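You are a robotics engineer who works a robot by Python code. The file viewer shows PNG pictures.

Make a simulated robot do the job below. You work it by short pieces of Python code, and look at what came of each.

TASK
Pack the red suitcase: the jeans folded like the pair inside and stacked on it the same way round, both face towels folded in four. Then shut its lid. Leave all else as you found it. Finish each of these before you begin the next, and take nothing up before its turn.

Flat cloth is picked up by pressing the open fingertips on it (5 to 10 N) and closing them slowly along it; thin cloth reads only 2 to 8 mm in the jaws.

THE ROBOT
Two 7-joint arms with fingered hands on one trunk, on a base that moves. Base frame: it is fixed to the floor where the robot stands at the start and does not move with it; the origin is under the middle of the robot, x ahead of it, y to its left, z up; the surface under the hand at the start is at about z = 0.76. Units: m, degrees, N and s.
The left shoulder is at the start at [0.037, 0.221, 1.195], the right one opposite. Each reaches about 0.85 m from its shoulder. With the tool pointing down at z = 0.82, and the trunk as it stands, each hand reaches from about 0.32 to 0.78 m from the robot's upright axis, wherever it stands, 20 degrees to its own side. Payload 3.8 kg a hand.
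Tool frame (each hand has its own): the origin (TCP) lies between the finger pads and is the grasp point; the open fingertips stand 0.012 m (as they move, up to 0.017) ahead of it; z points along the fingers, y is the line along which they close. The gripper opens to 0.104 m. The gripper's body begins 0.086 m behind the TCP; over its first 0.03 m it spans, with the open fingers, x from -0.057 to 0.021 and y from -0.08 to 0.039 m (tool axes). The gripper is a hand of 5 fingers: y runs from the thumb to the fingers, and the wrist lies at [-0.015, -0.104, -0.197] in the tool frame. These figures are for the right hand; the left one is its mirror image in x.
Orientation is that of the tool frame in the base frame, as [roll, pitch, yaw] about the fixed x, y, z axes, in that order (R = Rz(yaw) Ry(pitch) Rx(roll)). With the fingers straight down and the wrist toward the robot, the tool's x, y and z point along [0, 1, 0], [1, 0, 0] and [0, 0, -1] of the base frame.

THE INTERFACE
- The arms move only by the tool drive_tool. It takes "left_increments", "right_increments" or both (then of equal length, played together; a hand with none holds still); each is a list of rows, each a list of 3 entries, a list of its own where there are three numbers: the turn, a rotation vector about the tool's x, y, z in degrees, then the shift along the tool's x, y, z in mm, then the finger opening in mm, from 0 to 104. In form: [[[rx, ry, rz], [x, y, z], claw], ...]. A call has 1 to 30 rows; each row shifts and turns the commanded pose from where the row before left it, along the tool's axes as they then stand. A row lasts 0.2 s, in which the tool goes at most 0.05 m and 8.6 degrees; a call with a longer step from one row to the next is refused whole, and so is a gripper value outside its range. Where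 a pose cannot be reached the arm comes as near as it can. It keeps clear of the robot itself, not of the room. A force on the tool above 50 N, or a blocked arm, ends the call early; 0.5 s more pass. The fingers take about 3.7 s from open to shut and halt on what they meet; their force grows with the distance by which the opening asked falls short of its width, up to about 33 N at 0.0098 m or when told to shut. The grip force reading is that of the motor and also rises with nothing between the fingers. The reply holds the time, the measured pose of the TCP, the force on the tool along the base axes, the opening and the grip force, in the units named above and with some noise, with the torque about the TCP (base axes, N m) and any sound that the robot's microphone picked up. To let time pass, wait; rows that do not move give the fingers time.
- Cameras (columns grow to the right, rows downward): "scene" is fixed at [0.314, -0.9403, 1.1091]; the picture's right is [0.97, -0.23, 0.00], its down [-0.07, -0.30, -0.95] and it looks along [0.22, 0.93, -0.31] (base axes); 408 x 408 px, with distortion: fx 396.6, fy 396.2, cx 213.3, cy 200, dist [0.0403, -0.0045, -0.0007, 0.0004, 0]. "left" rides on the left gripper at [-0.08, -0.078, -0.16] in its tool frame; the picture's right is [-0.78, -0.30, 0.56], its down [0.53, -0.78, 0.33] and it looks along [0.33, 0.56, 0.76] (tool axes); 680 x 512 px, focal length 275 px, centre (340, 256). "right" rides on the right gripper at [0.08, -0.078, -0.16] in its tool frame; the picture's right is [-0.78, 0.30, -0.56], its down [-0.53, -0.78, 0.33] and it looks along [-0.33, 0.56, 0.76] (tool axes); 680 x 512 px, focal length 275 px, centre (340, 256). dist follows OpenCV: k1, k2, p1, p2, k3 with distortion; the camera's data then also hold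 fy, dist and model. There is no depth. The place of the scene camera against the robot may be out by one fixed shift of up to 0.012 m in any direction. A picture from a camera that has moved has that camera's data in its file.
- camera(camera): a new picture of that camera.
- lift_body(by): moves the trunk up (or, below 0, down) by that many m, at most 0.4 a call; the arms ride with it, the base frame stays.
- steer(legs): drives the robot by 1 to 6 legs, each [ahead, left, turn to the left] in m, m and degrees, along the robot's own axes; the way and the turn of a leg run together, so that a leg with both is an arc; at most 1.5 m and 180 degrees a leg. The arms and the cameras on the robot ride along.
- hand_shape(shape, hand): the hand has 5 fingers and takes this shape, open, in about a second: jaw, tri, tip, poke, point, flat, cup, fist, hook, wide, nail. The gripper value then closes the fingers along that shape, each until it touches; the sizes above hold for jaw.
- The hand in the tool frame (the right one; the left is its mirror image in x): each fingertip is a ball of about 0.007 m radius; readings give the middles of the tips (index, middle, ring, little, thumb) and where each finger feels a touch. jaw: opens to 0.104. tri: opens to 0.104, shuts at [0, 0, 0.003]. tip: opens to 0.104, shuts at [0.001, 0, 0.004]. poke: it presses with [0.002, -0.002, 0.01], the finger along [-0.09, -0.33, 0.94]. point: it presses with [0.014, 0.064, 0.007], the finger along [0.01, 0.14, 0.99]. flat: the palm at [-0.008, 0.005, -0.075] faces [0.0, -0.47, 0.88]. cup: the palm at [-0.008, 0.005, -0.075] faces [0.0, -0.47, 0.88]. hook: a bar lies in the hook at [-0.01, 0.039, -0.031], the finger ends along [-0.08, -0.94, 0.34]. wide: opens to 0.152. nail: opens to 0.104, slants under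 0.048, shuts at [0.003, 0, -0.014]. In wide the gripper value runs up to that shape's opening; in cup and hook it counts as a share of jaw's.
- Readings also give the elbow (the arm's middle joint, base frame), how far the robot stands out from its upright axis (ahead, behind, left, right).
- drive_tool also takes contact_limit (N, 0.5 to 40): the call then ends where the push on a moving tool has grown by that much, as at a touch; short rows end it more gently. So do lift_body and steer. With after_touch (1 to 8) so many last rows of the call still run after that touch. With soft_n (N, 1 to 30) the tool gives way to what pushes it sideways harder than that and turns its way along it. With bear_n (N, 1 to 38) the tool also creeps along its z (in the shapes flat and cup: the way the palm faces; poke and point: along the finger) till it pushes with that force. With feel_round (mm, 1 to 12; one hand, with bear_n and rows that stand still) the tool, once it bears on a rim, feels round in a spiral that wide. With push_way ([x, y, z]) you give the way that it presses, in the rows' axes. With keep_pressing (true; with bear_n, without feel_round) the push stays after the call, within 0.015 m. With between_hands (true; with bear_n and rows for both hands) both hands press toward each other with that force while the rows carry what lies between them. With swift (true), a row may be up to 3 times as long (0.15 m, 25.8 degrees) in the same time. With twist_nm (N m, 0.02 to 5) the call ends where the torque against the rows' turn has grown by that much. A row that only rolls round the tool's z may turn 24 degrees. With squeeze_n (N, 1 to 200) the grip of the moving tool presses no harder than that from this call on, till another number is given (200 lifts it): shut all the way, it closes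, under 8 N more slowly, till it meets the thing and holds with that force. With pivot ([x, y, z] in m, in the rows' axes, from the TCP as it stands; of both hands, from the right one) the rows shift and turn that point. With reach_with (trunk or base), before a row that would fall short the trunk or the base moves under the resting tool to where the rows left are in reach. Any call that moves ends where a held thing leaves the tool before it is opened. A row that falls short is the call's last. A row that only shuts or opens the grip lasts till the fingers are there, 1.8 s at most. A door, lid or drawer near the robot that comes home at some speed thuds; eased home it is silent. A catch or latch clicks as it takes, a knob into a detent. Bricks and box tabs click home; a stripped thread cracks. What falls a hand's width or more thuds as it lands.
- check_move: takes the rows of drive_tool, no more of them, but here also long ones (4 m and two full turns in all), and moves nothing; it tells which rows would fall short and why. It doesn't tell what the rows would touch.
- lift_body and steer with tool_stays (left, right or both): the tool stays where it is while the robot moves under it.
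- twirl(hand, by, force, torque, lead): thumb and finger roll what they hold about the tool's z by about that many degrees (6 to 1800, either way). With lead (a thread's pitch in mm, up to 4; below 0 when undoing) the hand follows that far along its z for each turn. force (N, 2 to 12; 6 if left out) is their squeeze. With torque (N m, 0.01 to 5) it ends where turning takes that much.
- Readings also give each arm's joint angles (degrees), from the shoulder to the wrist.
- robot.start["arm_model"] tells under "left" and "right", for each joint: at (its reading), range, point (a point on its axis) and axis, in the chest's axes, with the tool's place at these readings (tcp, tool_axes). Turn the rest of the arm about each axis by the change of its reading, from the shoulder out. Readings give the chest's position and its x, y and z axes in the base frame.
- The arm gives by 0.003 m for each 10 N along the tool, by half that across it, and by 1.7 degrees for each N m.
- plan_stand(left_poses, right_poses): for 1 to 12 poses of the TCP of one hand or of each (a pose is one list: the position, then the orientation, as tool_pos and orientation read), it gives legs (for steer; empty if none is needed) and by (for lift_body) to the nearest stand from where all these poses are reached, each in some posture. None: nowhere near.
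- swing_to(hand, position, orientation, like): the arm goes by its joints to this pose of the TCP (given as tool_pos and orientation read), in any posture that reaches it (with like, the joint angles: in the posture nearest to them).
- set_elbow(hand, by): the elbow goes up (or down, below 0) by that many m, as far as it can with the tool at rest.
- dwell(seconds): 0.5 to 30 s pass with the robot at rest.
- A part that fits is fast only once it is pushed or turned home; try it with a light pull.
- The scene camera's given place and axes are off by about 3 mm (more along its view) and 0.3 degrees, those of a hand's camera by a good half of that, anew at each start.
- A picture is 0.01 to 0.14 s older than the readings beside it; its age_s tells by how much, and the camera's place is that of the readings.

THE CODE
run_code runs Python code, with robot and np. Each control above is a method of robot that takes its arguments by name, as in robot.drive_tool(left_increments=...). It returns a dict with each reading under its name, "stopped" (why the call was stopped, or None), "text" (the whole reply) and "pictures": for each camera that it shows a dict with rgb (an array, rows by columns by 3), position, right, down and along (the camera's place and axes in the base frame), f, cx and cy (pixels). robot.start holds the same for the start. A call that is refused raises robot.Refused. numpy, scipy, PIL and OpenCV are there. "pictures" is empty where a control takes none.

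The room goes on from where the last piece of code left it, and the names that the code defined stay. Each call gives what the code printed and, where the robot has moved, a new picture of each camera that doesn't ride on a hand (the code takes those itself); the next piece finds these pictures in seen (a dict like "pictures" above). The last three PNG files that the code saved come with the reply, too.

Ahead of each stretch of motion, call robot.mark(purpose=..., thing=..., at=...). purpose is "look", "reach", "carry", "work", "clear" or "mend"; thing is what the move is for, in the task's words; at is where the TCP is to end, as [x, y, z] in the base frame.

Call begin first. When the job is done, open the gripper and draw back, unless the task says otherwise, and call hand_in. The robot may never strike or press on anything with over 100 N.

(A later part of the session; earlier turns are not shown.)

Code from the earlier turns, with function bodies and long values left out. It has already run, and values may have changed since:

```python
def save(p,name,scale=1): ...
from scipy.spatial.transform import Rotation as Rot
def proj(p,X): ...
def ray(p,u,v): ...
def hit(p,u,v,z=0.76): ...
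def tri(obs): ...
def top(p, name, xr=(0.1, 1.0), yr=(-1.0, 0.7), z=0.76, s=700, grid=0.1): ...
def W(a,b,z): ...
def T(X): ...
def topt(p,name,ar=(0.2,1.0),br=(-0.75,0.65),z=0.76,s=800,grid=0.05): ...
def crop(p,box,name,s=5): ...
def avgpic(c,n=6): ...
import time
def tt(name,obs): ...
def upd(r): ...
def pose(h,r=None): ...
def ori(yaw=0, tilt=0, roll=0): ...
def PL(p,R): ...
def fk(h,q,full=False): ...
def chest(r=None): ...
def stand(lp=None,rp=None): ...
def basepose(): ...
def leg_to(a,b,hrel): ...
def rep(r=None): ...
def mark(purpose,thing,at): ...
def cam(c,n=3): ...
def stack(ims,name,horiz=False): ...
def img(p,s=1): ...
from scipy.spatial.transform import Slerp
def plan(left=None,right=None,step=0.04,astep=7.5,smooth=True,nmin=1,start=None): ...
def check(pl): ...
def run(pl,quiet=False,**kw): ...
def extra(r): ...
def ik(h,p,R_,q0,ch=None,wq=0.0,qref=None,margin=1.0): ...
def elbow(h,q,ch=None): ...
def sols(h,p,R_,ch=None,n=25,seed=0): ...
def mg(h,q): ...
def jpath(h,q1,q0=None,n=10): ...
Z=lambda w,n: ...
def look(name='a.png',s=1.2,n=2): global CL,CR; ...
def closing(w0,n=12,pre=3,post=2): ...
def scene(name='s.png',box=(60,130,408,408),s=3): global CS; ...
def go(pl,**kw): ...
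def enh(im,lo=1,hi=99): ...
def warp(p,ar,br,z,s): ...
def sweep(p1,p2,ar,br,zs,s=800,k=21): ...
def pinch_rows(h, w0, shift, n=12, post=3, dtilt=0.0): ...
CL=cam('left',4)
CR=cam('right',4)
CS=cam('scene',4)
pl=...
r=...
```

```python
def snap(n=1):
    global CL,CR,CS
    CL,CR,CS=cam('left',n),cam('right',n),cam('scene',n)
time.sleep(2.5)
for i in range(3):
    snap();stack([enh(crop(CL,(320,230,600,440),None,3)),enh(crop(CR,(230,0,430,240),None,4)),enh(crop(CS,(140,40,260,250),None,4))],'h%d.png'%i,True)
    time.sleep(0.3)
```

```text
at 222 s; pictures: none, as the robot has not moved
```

View /workdir/runs/start0/h0.png

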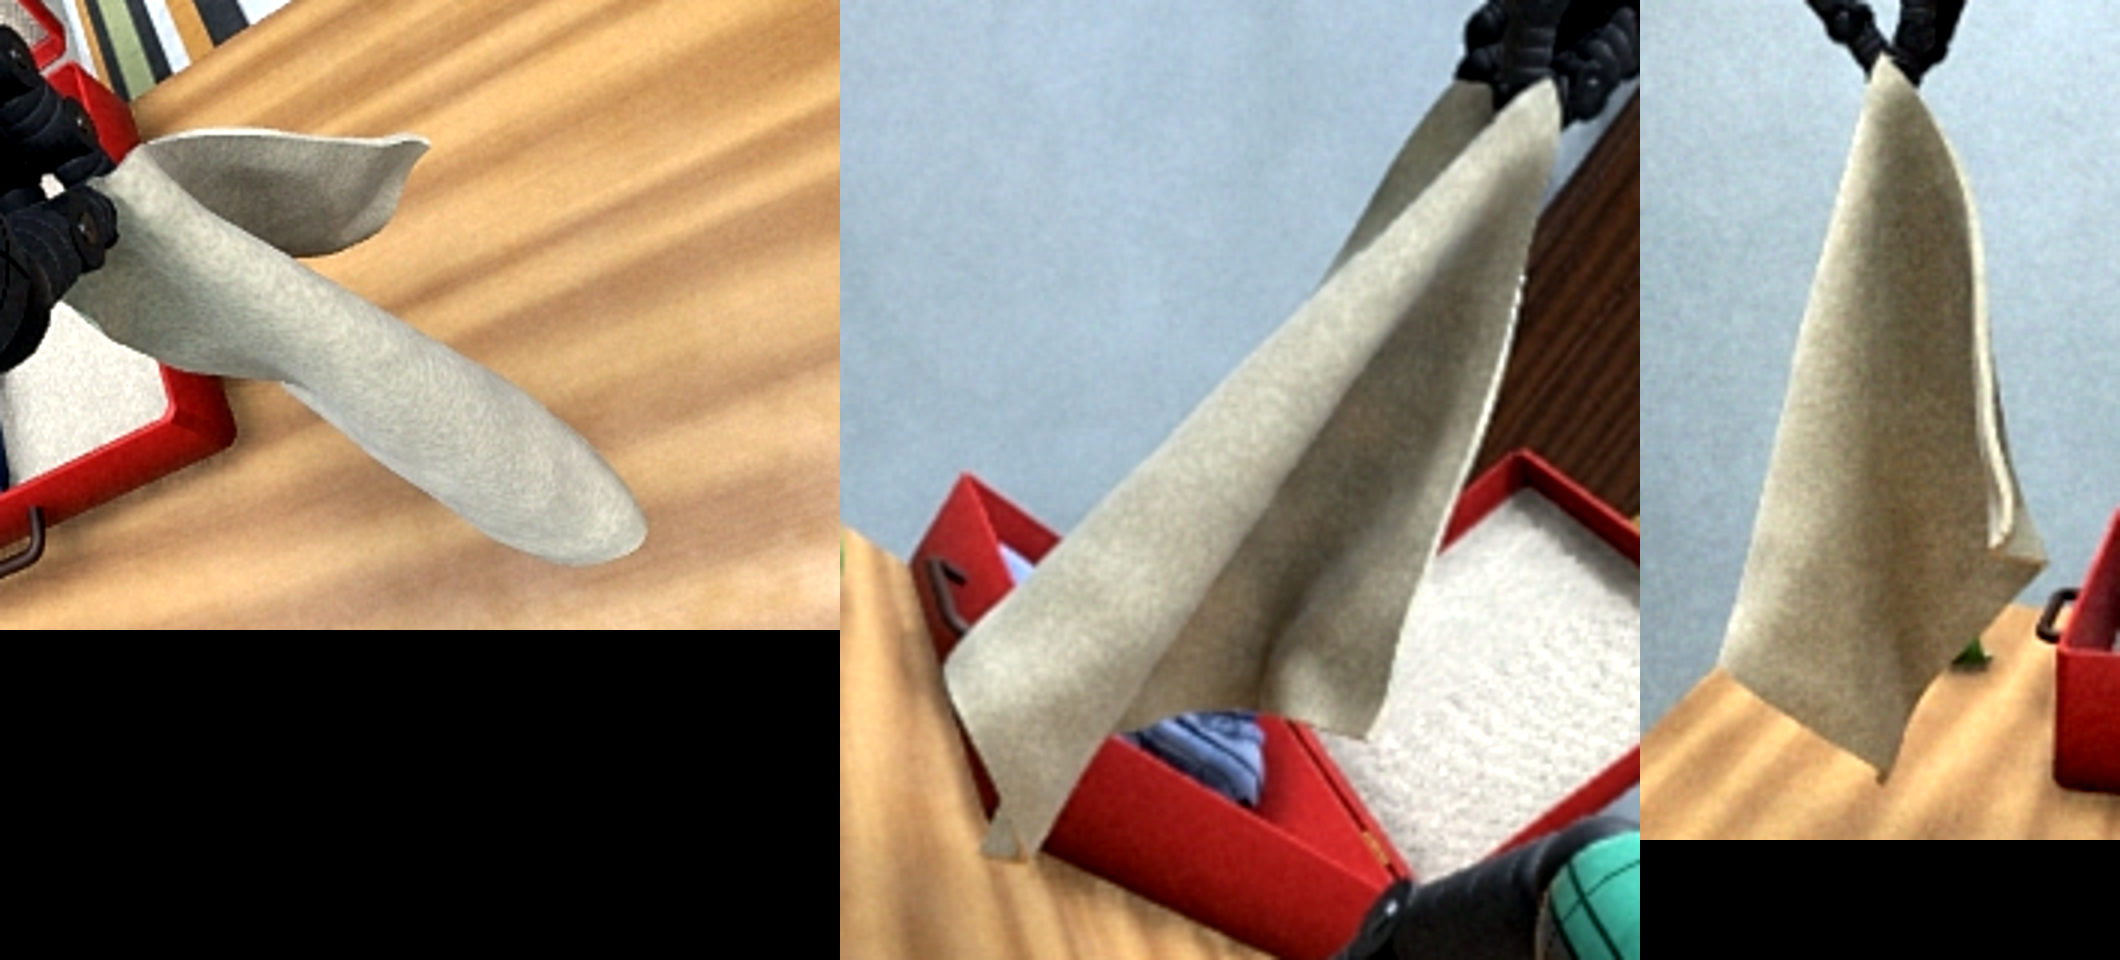

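View /workdir/runs/start0/h2.png

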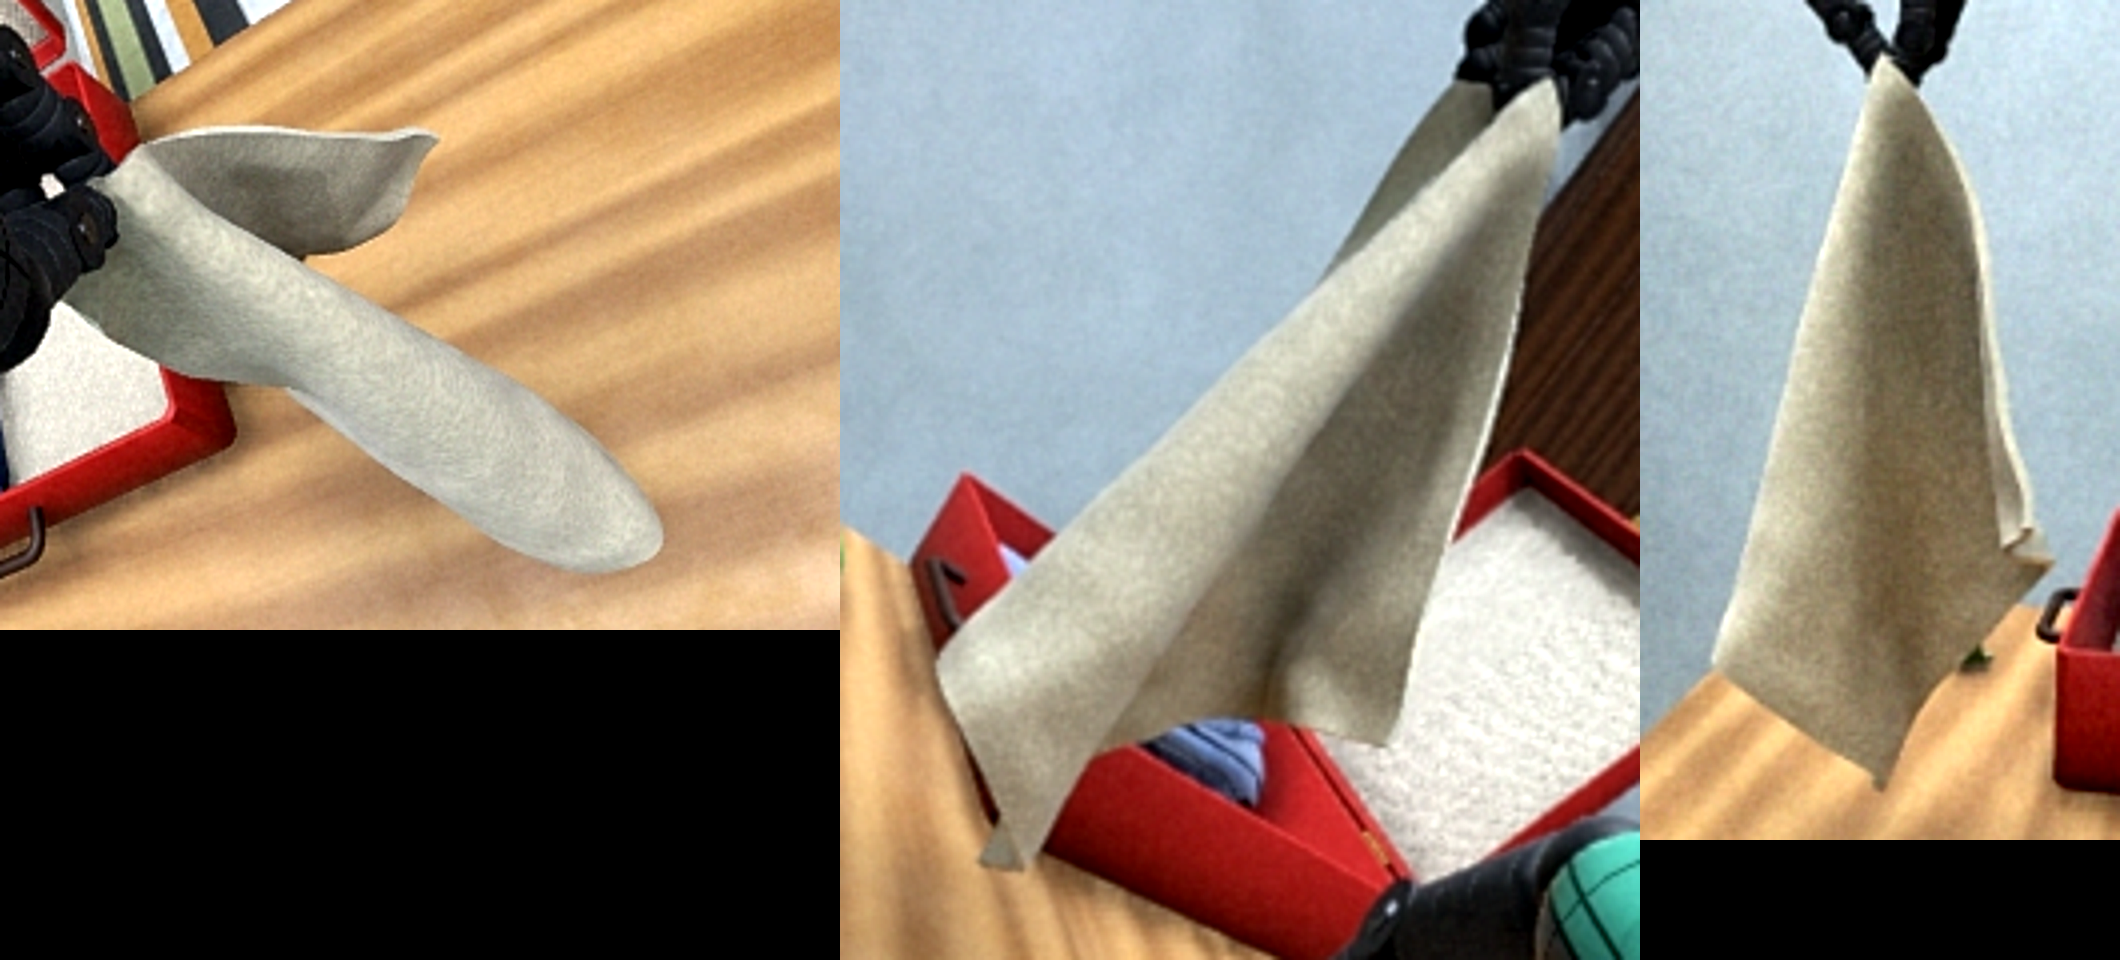

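```python
D=tt('D',[(CL,320+440/3,230+135/3),(CR,230+(1388-840)/4,745/4),(CS,140+(2030-1640)/4,40+530/4)])
tt('D2',[(CL,320+400/3,230+215/3),(CR,230+(1290-840)/4,722/4),(CS,140+(2005-1640)/4,40+548/4)])
tt('C',[(CR,230+(980-840)/4,860/4),(CS,140+(1882-1640)/4,40+788/4)])
tt('bulge',[(CL,320+660/3,230+545/3),(CR,230+(938-840)/4,665/4),(CS,140+(1715-1640)/4,40+665/4)])
for u,v in [(440,135),(420,175),(400,215),(360,245),(310,257)]:
    print(u,v,np.round(T(hit(CL,320+u/3,230+v/3,D[2]-0.005)),3))
```

```text
D [ 0.595 -0.104  0.955] [array([1.2, 0.7]), array([-0.5,  0.1]), array([ 1. , -0.8])]
D2 [ 0.579 -0.07   0.936] [array([0.7, 2.5]), array([ 1.7, -0.2]), array([0.6, 0.4])]
C [ 0.516 -0.043  0.807] [array([ 0.4, -0.7]), array([-0.2,  0.7])]
bulge [ 0.448 -0.084  0.885] [array([-0.4,  4.4]), array([2.5, 5.5]), array([-1. , -2.4])]
440 135 [ 0.599 -0.103  0.95 ]
420 175 [ 0.587 -0.087  0.95 ]
400 215 [ 0.576 -0.072  0.95 ]
360 245 [ 0.572 -0.052  0.95 ]
310 257 [ 0.577 -0.031  0.95 ]
at 222 s; pictures: none, as the robot has not moved
```

```python
def oriyz(y,z):
    z=W(*z);z=z/np.linalg.norm(z);y=W(*y);y=y-z*(y@z);y/=np.linalg.norm(y)
    return Rot.from_matrix(np.array([np.cross(y,z),y,z]).T)
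def axT(R_): return np.round(np.array([T(v) for v in R_.as_matrix().T]),2)
Rg=oriyz((0.97,0.24,0.03),(-0.2,0.84,-0.5));G=W(0.579,-0.077,0.964);zg=Rg.as_matrix()[:,2]
print(axT(Rg))
mark('reach','the cream face towel',G)
pl=plan(right=[(G-0.065*zg,Rg,44)],step=0.03,astep=7)
r=go(pl)
if r:
    snap();stack([enh(crop(CL,(320,170,620,440),None,2)),enh(crop(CR,(200,150,500,450),None,2)),enh(crop(CS,(140,60,290,250),None,4))],'b.png',True)
```

```text
[[-0.15  0.48  0.86]
 [ 0.97  0.25  0.03]
 [-0.2   0.84 -0.5 ]]
t 224.3 stopped None base (array([-0.062, -0.097]), np.float64(-0.2)) chest [-0.054 -0.1    1.169] pitch 7.1
  left [ 0.5133 -0.0271  1.1404] [169.8, 0.1, 65.8] F [ 0.1 -0.2 -0.5] w 0.0011 gf 33.1 q [73.2, 13.1, -33.7, 101.4, 22.4, -109.2, 37.7] elb [0.26 0.17 1.07]
  right [ 0.5919 -0.1316  0.997 ] [177.0, -59.7, 82.4] F [0.1 2.  0.8] w 0.0442 gf 0.1 q [56.9, 17.8, -24.8, 66.3, 82.3, -62.1, 16.7] elb [ 0.22 -0.4   1.  ]
   > right joints allow a turn about the tool's z of: [90.0, -50.0]
   > stops so far: 1
at 225 s; pictures: scene, b.png
```

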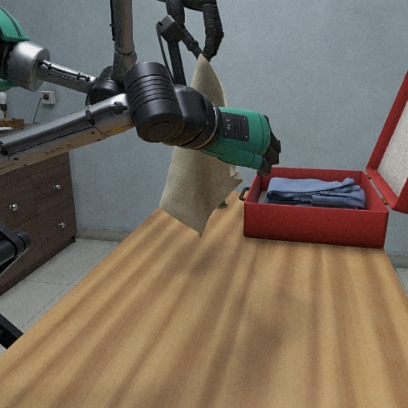

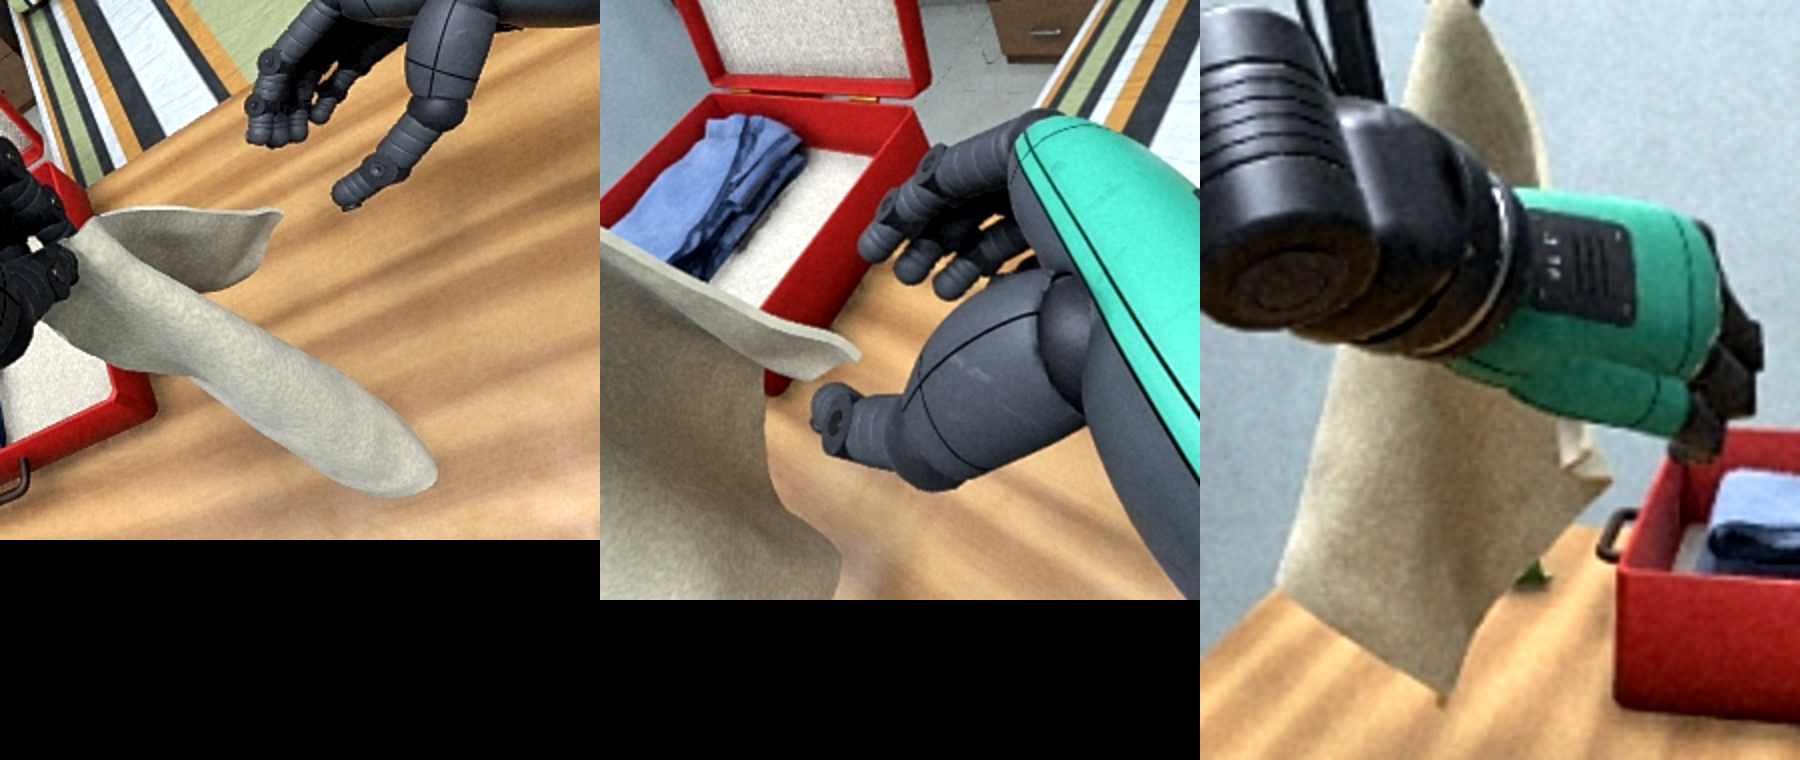

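```python
D=tt('D',[(CL,320+284/2,170+212/2),(CR,200+(861-600)/2,150+357/2)])
p,R_=pose('right');print('D in tool',R_.inv().apply(D-p))
G=G+(D-W(0.595,-0.104,0.955))*0.7
pl=plan(right=[(G-0.003*zg,Rg,36)],step=0.012)
pl['right_increments']+=[[[0,0,0],[0,0,0],0.0]]
r=go(pl)
snap();stack([enh(crop(CL,(320,170,620,440),None,2)),enh(crop(CR,(200,150,500,450),None,2)),enh(crop(CS,(140,60,290,250),None,4))],'b.png',True)
```

```text
D [ 0.597 -0.099  0.947] [array([3.8, 2.8]), array([-0.1, -6.4])]
D in tool [-0.02808475  0.01135597  0.05122195]
t 228.4 stopped None base (array([-0.062, -0.097]), np.float64(-0.2)) chest [-0.054 -0.1    1.169] pitch 7.1
  left [ 0.5135 -0.0268  1.1403] [169.8, 0.2, 65.8] F [ 0.  -0.1 -0.6] w 0.0011 gf 33.2 q [73.2, 13.1, -33.7, 101.4, 22.4, -109.2, 37.7] elb [0.26 0.17 1.07]
  right [ 0.5814 -0.0769  0.96  ] [176.8, -60.1, 82.7] F [0.  1.9 0.8] w 0.0 gf 33.3 q [53.2, 13.1, -27.6, 66.9, 78.7, -56.2, 17.2] elb [ 0.21 -0.37  0.98]
   > right joints allow a turn about the tool's z of: [90.0, -50.0]
   > stops so far: 1
at 229 s; pictures: scene, b.png
```

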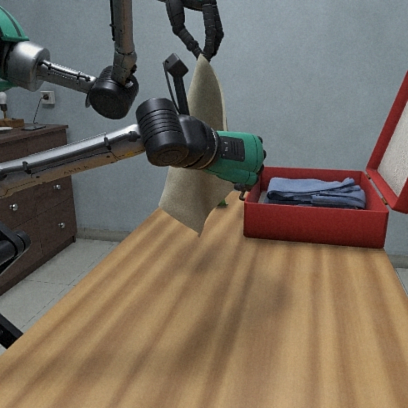

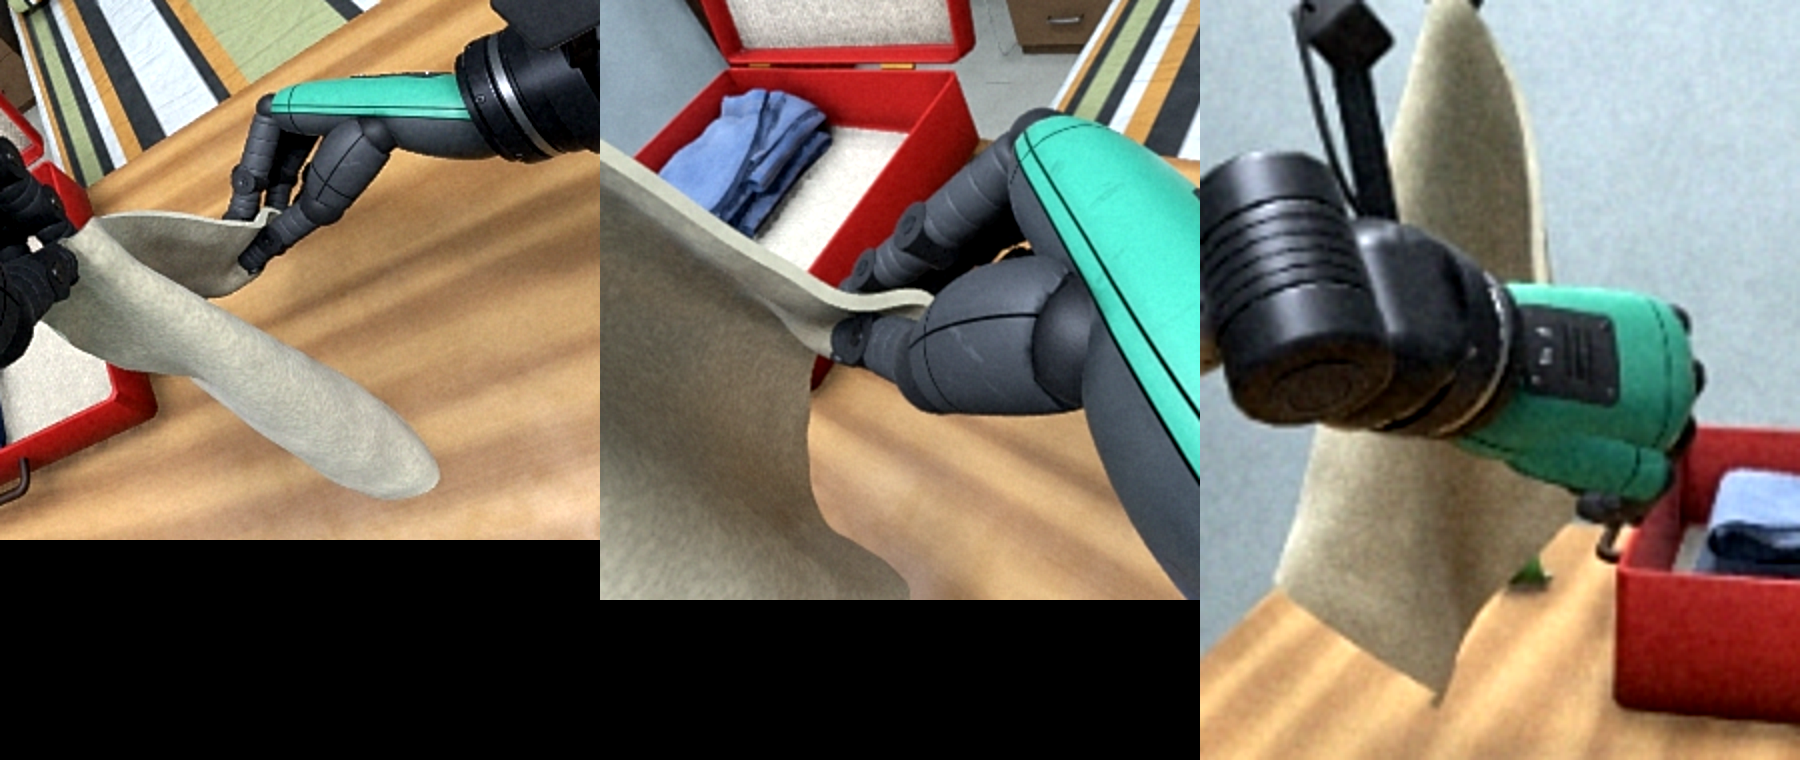

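```python
def level_path(c1,d1,RL,RR,n=3,dvec=(0,1,0)):
    pL,RL0=pose('left');pR,RR0=pose('right')
    c0=(pL+pR)/2;v0=pL-pR;d0=np.linalg.norm(v0);v0/=d0;v1=W(*dvec)
    ax=np.cross(v0,v1);ang=np.arctan2(np.linalg.norm(ax),v0@v1);ax/=np.linalg.norm(ax)
    wl=[];wr=[]
    for s in np.linspace(0,1,n+1)[1:]:
        v=Rot.from_rotvec(ax*ang*s).apply(v0);c=c0+(c1-c0)*s;d=d0+(d1-d0)*s**2
        wl.append((c+v*d/2,Slerp([0,1],Rot.concatenate([RL0,RL]))(s),0));wr.append((c-v*d/2,Slerp([0,1],Rot.concatenate([RR0,RR]))(s),0))
    return wl,wr
mark('work','the cream face towel',W(0.47,-0.225,1.04))
wl,wr=level_path(W(0.47,-0.125,1.04),0.203,ori(0,10,-15),ori(0,10,15),n=4)
pl=plan(left=wl,right=wr,step=0.02,astep=4.5)
r=go(pl)
if r:
    snap();look(n=1);scene(box=(30,40,300,340),s=3)
```

```text
t 231.5 stopped None base (array([-0.062, -0.097]), np.float64(-0.2)) chest [-0.054 -0.1    1.168] pitch 7.1
  left [ 0.47   -0.0232  1.0397] [170.0, 14.9, 65.6] F [ 0.   0.1 -0.3] w 0.0011 gf 32.9 q [47.1, 19.7, -26.4, 120.7, 22.7, -98.3, 45.9] elb [0.19 0.21 0.97]
  right [ 0.469  -0.2254  1.04  ] [170.0, -15.1, 65.1] F [-0.6  0.4 -0.5] w 0.0 gf 32.7 q [53.9, 43.4, -33.7, 123.2, 40.9, -86.6, 57.2] elb [ 0.17 -0.51  1.03]
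   > left joints allow a turn about the tool's z of: [220.0, -30.0]
   > right joints allow a turn about the tool's z of: [140.0, -220.0]
   > stops so far: 1
at 233 s; pictures: scene, a.png, s.png
```

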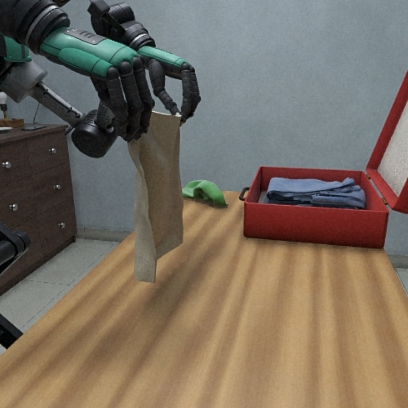

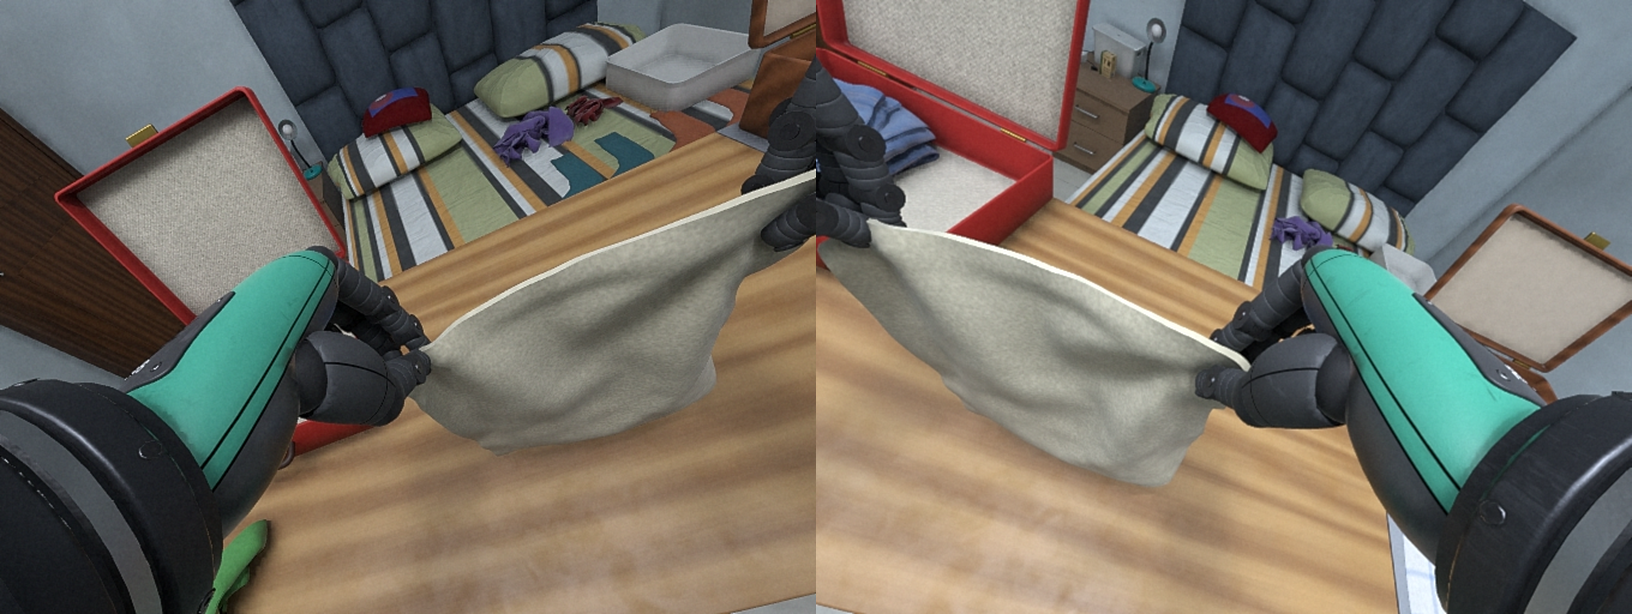

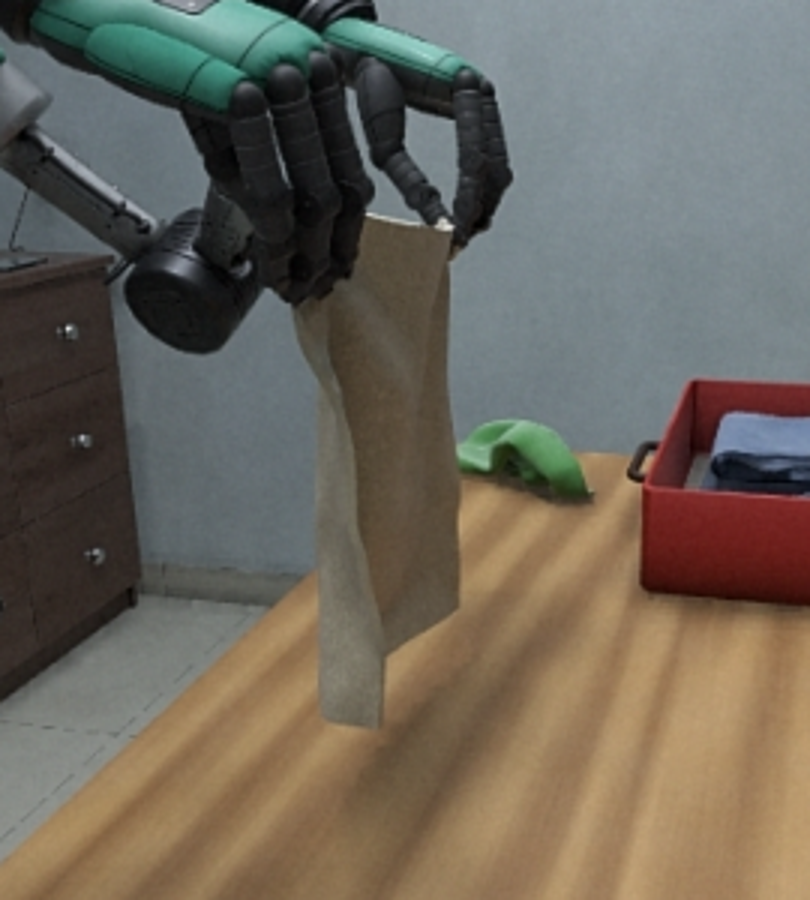

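```python
time.sleep(2);snap()
stack([enh(crop(CL,(320,120,680,400),None,2)),enh(crop(CR,(0,150,380,430),None,2)),enh(crop(CS,(110,100,200,300),None,4))],'b.png',True)
```

```text
at 235 s; pictures: b.png
```

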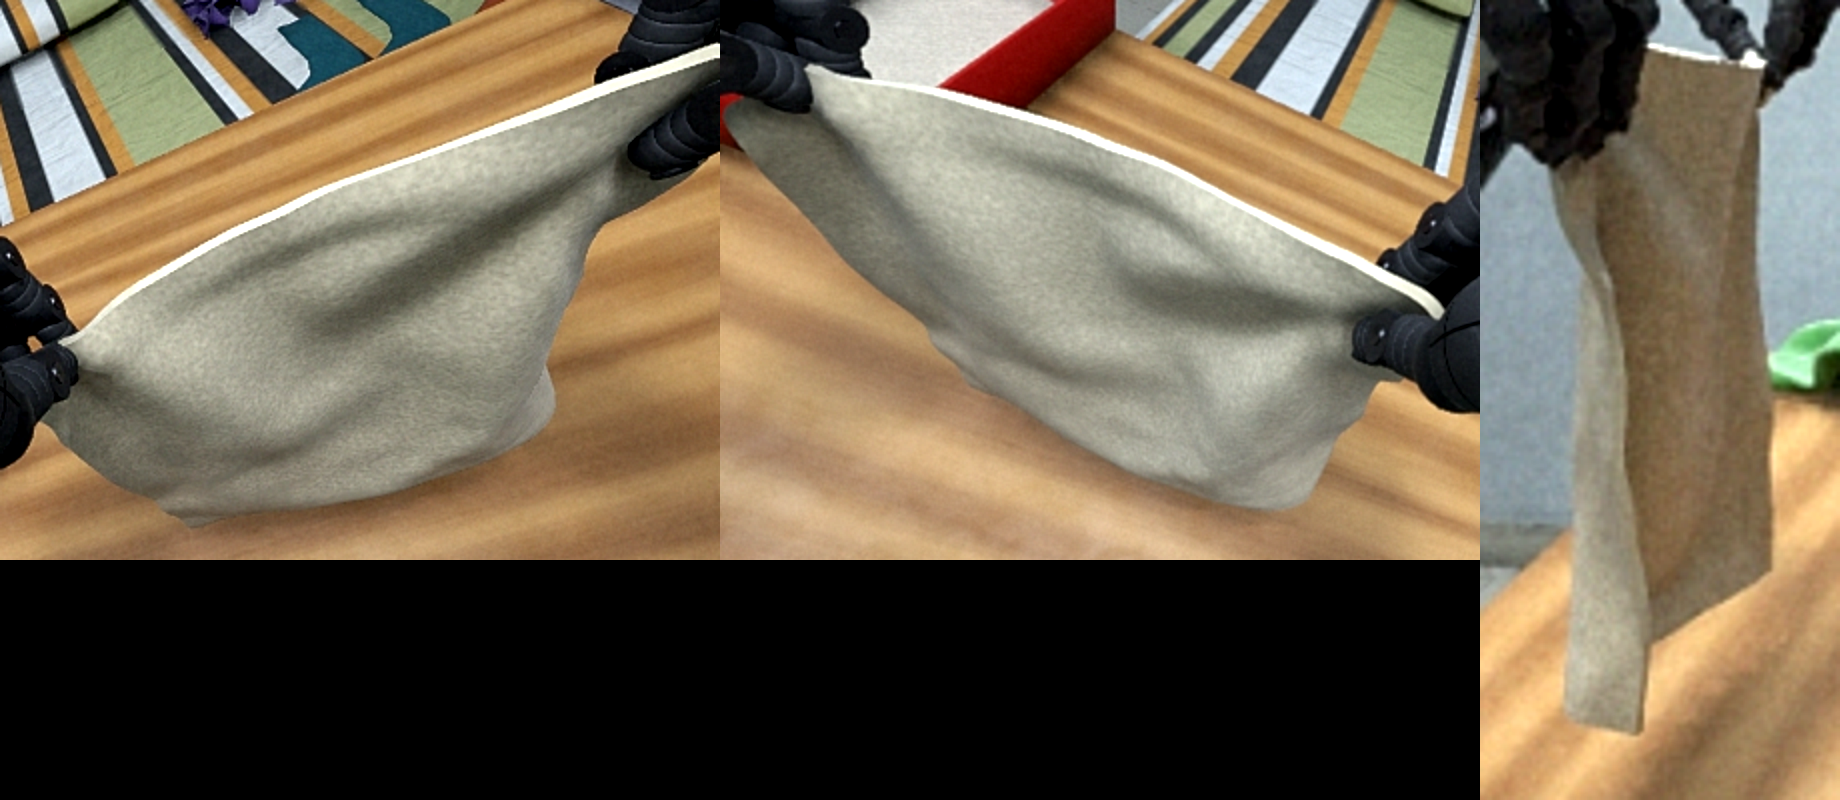

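```python
tt('B',[(CL,320+192/2,120+527/2),(CR,(932-720)/2,150+338/2),(CS,110+(1772-1480)/4,100+570/4)])
tt('C',[(CL,320+545/2,120+368/2),(CS,110+(1640-1480)/4,100+735/4)])
tt('Cturn',[(CL,320+550/2,120+420/2),(CR,(1290-720)/2,150+508/2),(CS,110+(1565-1480)/4,100+718/4)])
tt('top mid',[(CL,320+400/2,120+162/2),(CR,(1165-720)/2,150+165/2)])
tt('A',[(CR,3,150+110/2),(CS,110+(1762-1480)/4,100+103/4)])
```

```text
B [ 0.48  -0.021  0.793] [array([-7.9,  0.4]), array([ 9.7, 11.1]), array([ 2.3, -3.9])]
C [ 0.49  -0.258  0.825] [array([-2.6, -1.5]), array([-2. ,  0.4])]
Cturn [ 0.458 -0.245  0.821] [array([5.2, 1.8]), array([-1.4, -4.9]), array([-0.9,  0.8])]
top mid [ 0.471 -0.143  1.069] [array([1.3, 2.6]), array([ 1.1, -2.5])]
A [ 0.469 -0.003  1.012] [array([ 0.2, -3.1]), array([-0.8,  0.7])]
at 235 s; pictures: none, as the robot has not moved
```

```python
mark('work','the cream face towel',W(0.565,-0.225,0.785))
bl,br=-0.023,-0.2255
wl=[(W(0.575,bl,1.03),ori(0,10,-15),0),(W(0.592,bl,1.003),None,0),(W(0.562,bl,0.972),ori(0,12,-15),0),(W(0.445,bl,0.872),ori(0,8,-15),0)]
wr=[(W(0.575,br,1.008),ori(0,10,15),0),(W(0.592,br,0.977),None,0),(W(0.562,br,0.946),ori(0,12,15),0),(W(0.445,br,0.845),ori(0,8,15),0)]
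pl=plan(left=wl,right=wr,step=[0.018,0.01,0.012,0.016])
r=go(pl)
if r:
    snap();look(n=1);scene(box=(30,150,300,380),s=4)
```

```text
t 240.8 stopped None base (array([-0.062, -0.097]), np.float64(-0.2)) chest [-0.054 -0.1    1.169] pitch 7.0
  left [ 0.4448 -0.0236  0.8723] [172.0, 15.1, 65.3] F [ 0.1  0.  -0.3] w 0.0011 gf 33.1 q [23.4, 26.0, -30.8, 120.6, 13.1, -75.7, 47.5] elb [0.09 0.24 0.91]
  right [ 0.4449 -0.2257  0.8446] [172.1, -14.9, 65.5] F [-0.3  0.4  0.1] w 0.0 gf 33.2 q [29.7, 48.0, -41.6, 120.4, 22.3, -62.3, 61.6] elb [ 0.09 -0.52  0.98]
   > left joints allow a turn about the tool's z of: [220.0, -70.0]
   > right joints allow a turn about the tool's z of: [70.0, -220.0]
   > stops so far: 1
at 242 s; pictures: scene, a.png, s.png
```

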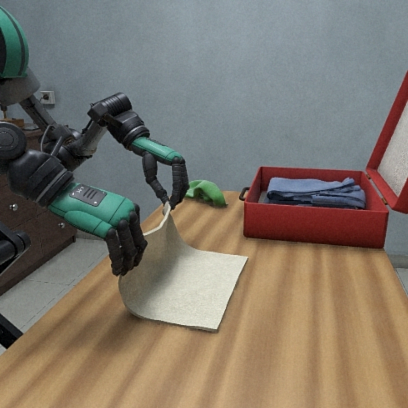

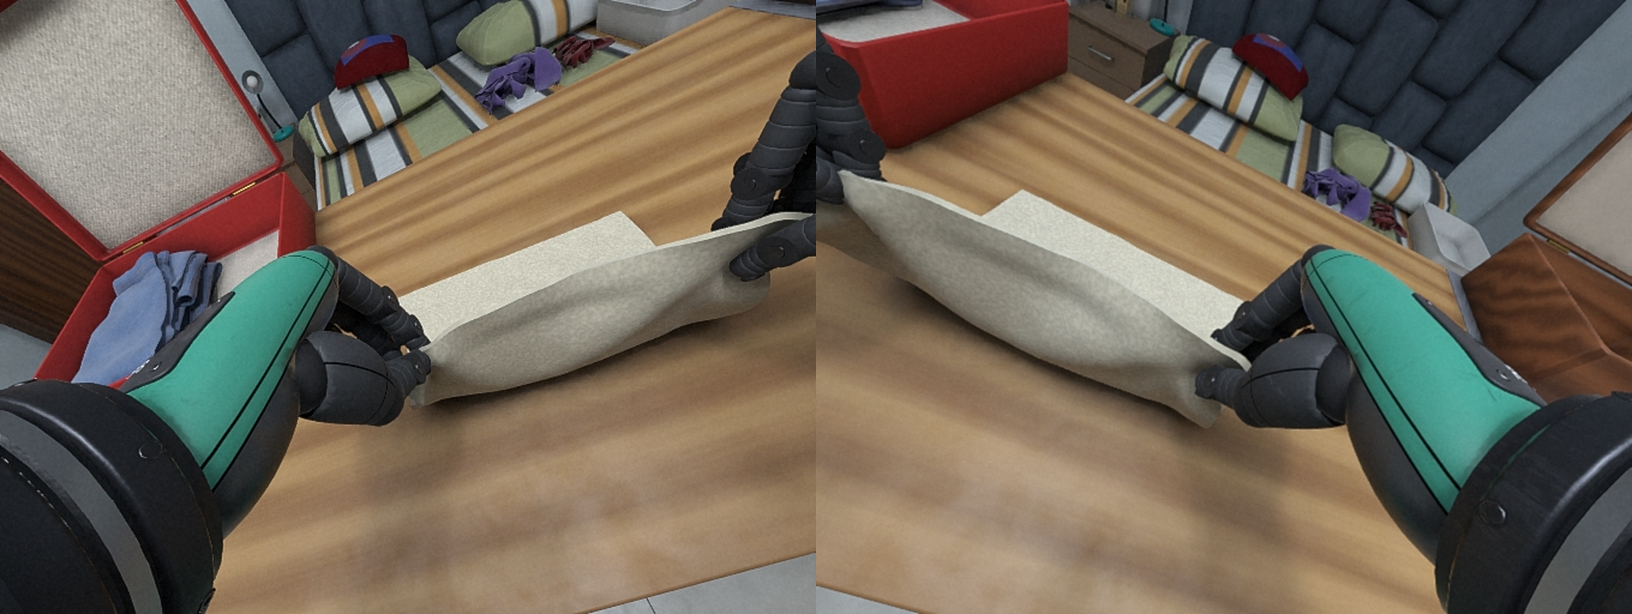

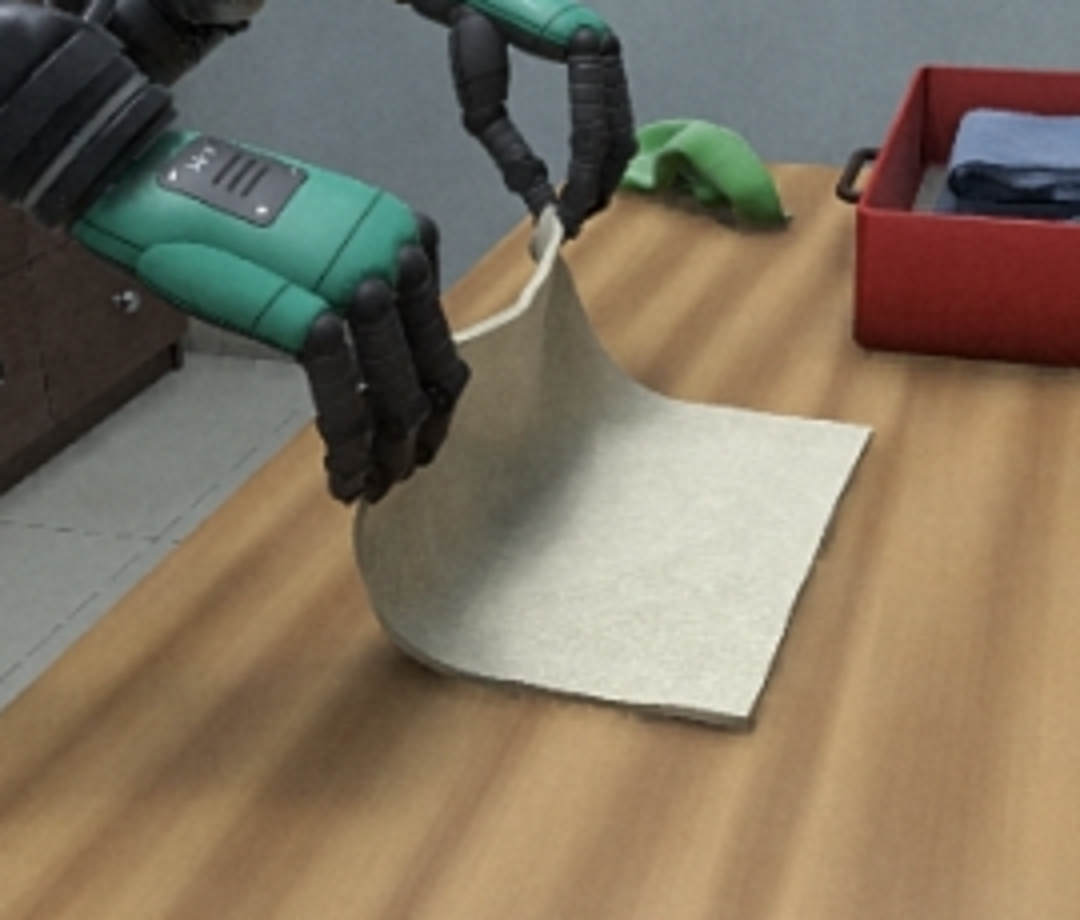

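```python
stack([topt(c,None,ar=(0.40,0.68),br=(-0.30,0.04),z=z,s=1900) for c,z in ((CL,0.764),(CR,0.757),(CS,0.76))],'b.png',True)
print(T(hit(CL,621/1.2,212/1.2,0.764)),T(hit(CR,(1022-816)/1.2,190/1.2,0.757)),T(hit(CS,30+872/4,150+428/4,0.76)),T(hit(CS,30+750/4,150+718/4,0.76)))
```

```text
[ 0.58712183 -0.24730368  0.764     ] [ 0.60009378 -0.00804264  0.757     ] [ 0.60503897 -0.01186734  0.76      ] [ 0.58829467 -0.25154002  0.76      ]
at 242 s; pictures: b.png
```

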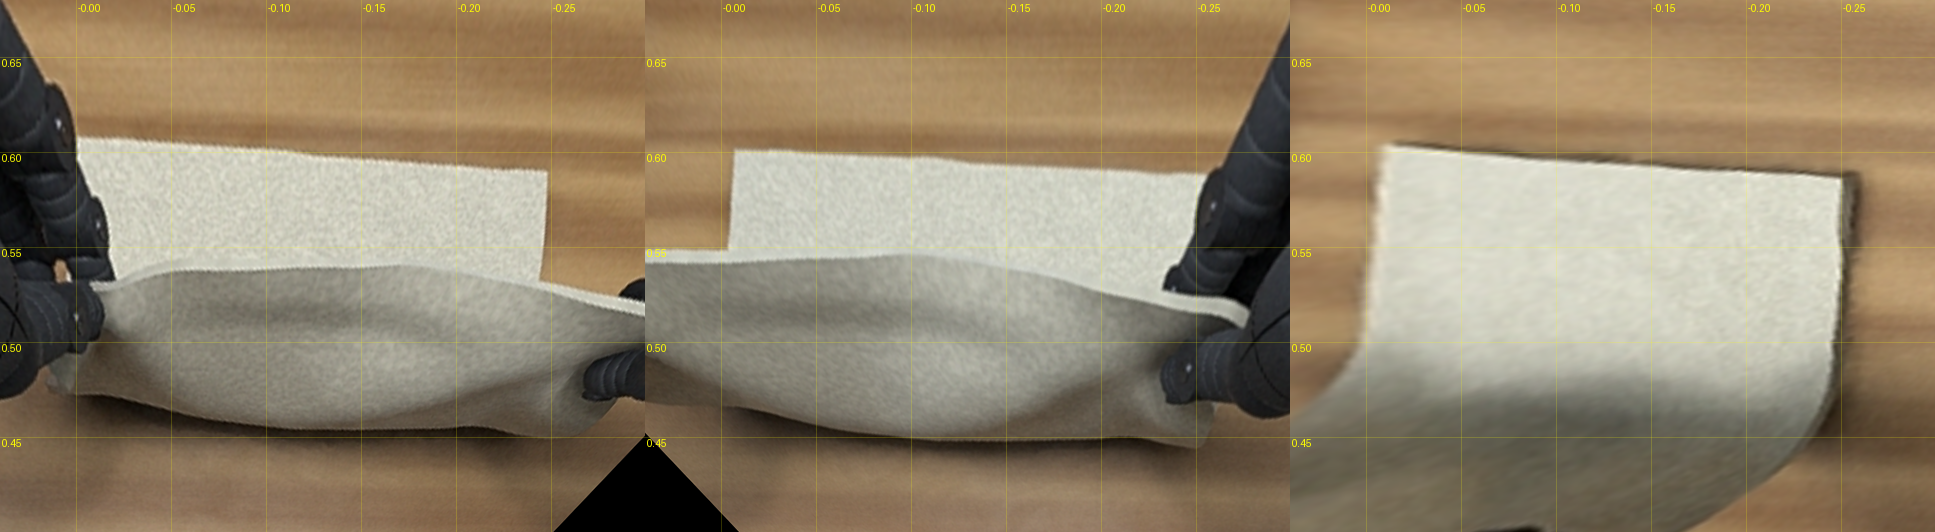

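```python
wl=[(W(0.50,-0.024,0.87),ori(-2,-2,-15),0),(W(0.565,-0.025,0.833),ori(-4,-15,-13),0),(W(0.593,-0.026,0.789),ori(-4,-24,-12),0)]
wr=[(W(0.485,-0.226,0.846),ori(-2,-2,15),0),(W(0.535,-0.2265,0.816),ori(-4,-15,13),0),(W(0.557,-0.227,0.782),ori(-4,-24,12),0)]
pl=plan(left=wl,right=wr,step=[0.016,0.016,0.012],astep=4)
r=go(pl)
if r:
    snap();look(n=1);scene(box=(60,200,300,380),s=4)
    stack([topt(c,None,ar=(0.40,0.68),br=(-0.30,0.04),z=z,s=1900) for c,z in ((CL,0.768),(CR,0.761),(CS,0.764))],'b.png',True)
```

```text
t 244.8 stopped None base (array([-0.062, -0.097]), np.float64(-0.2)) chest [-0.054 -0.099  1.169] pitch 7.0
  left [ 0.5922 -0.0261  0.7891] [-156.0, 12.2, 61.4] F [ 0.2 -0.6 -0.2] w 0.0011 gf 32.7 q [75.4, -4.1, -31.2, 14.4, 38.7, -66.7, 5.6] elb [0.26 0.09 1.08]
  right [ 0.5578 -0.2265  0.7826] [-156.1, -11.8, 61.8] F [0.6 1.3 0.5] w 0.0 gf 33.6 q [60.4, 18.6, -46.3, 55.3, 50.1, -74.3, 27.1] elb [ 0.23 -0.39  1.01]
   > left joints allow a turn about the tool's z of: [0.0, -10.0]
   > right joints allow a turn about the tool's z of: [50.0, -40.0]
   > stops so far: 1
at 245 s; pictures: scene, a.png, s.png, b.png
```

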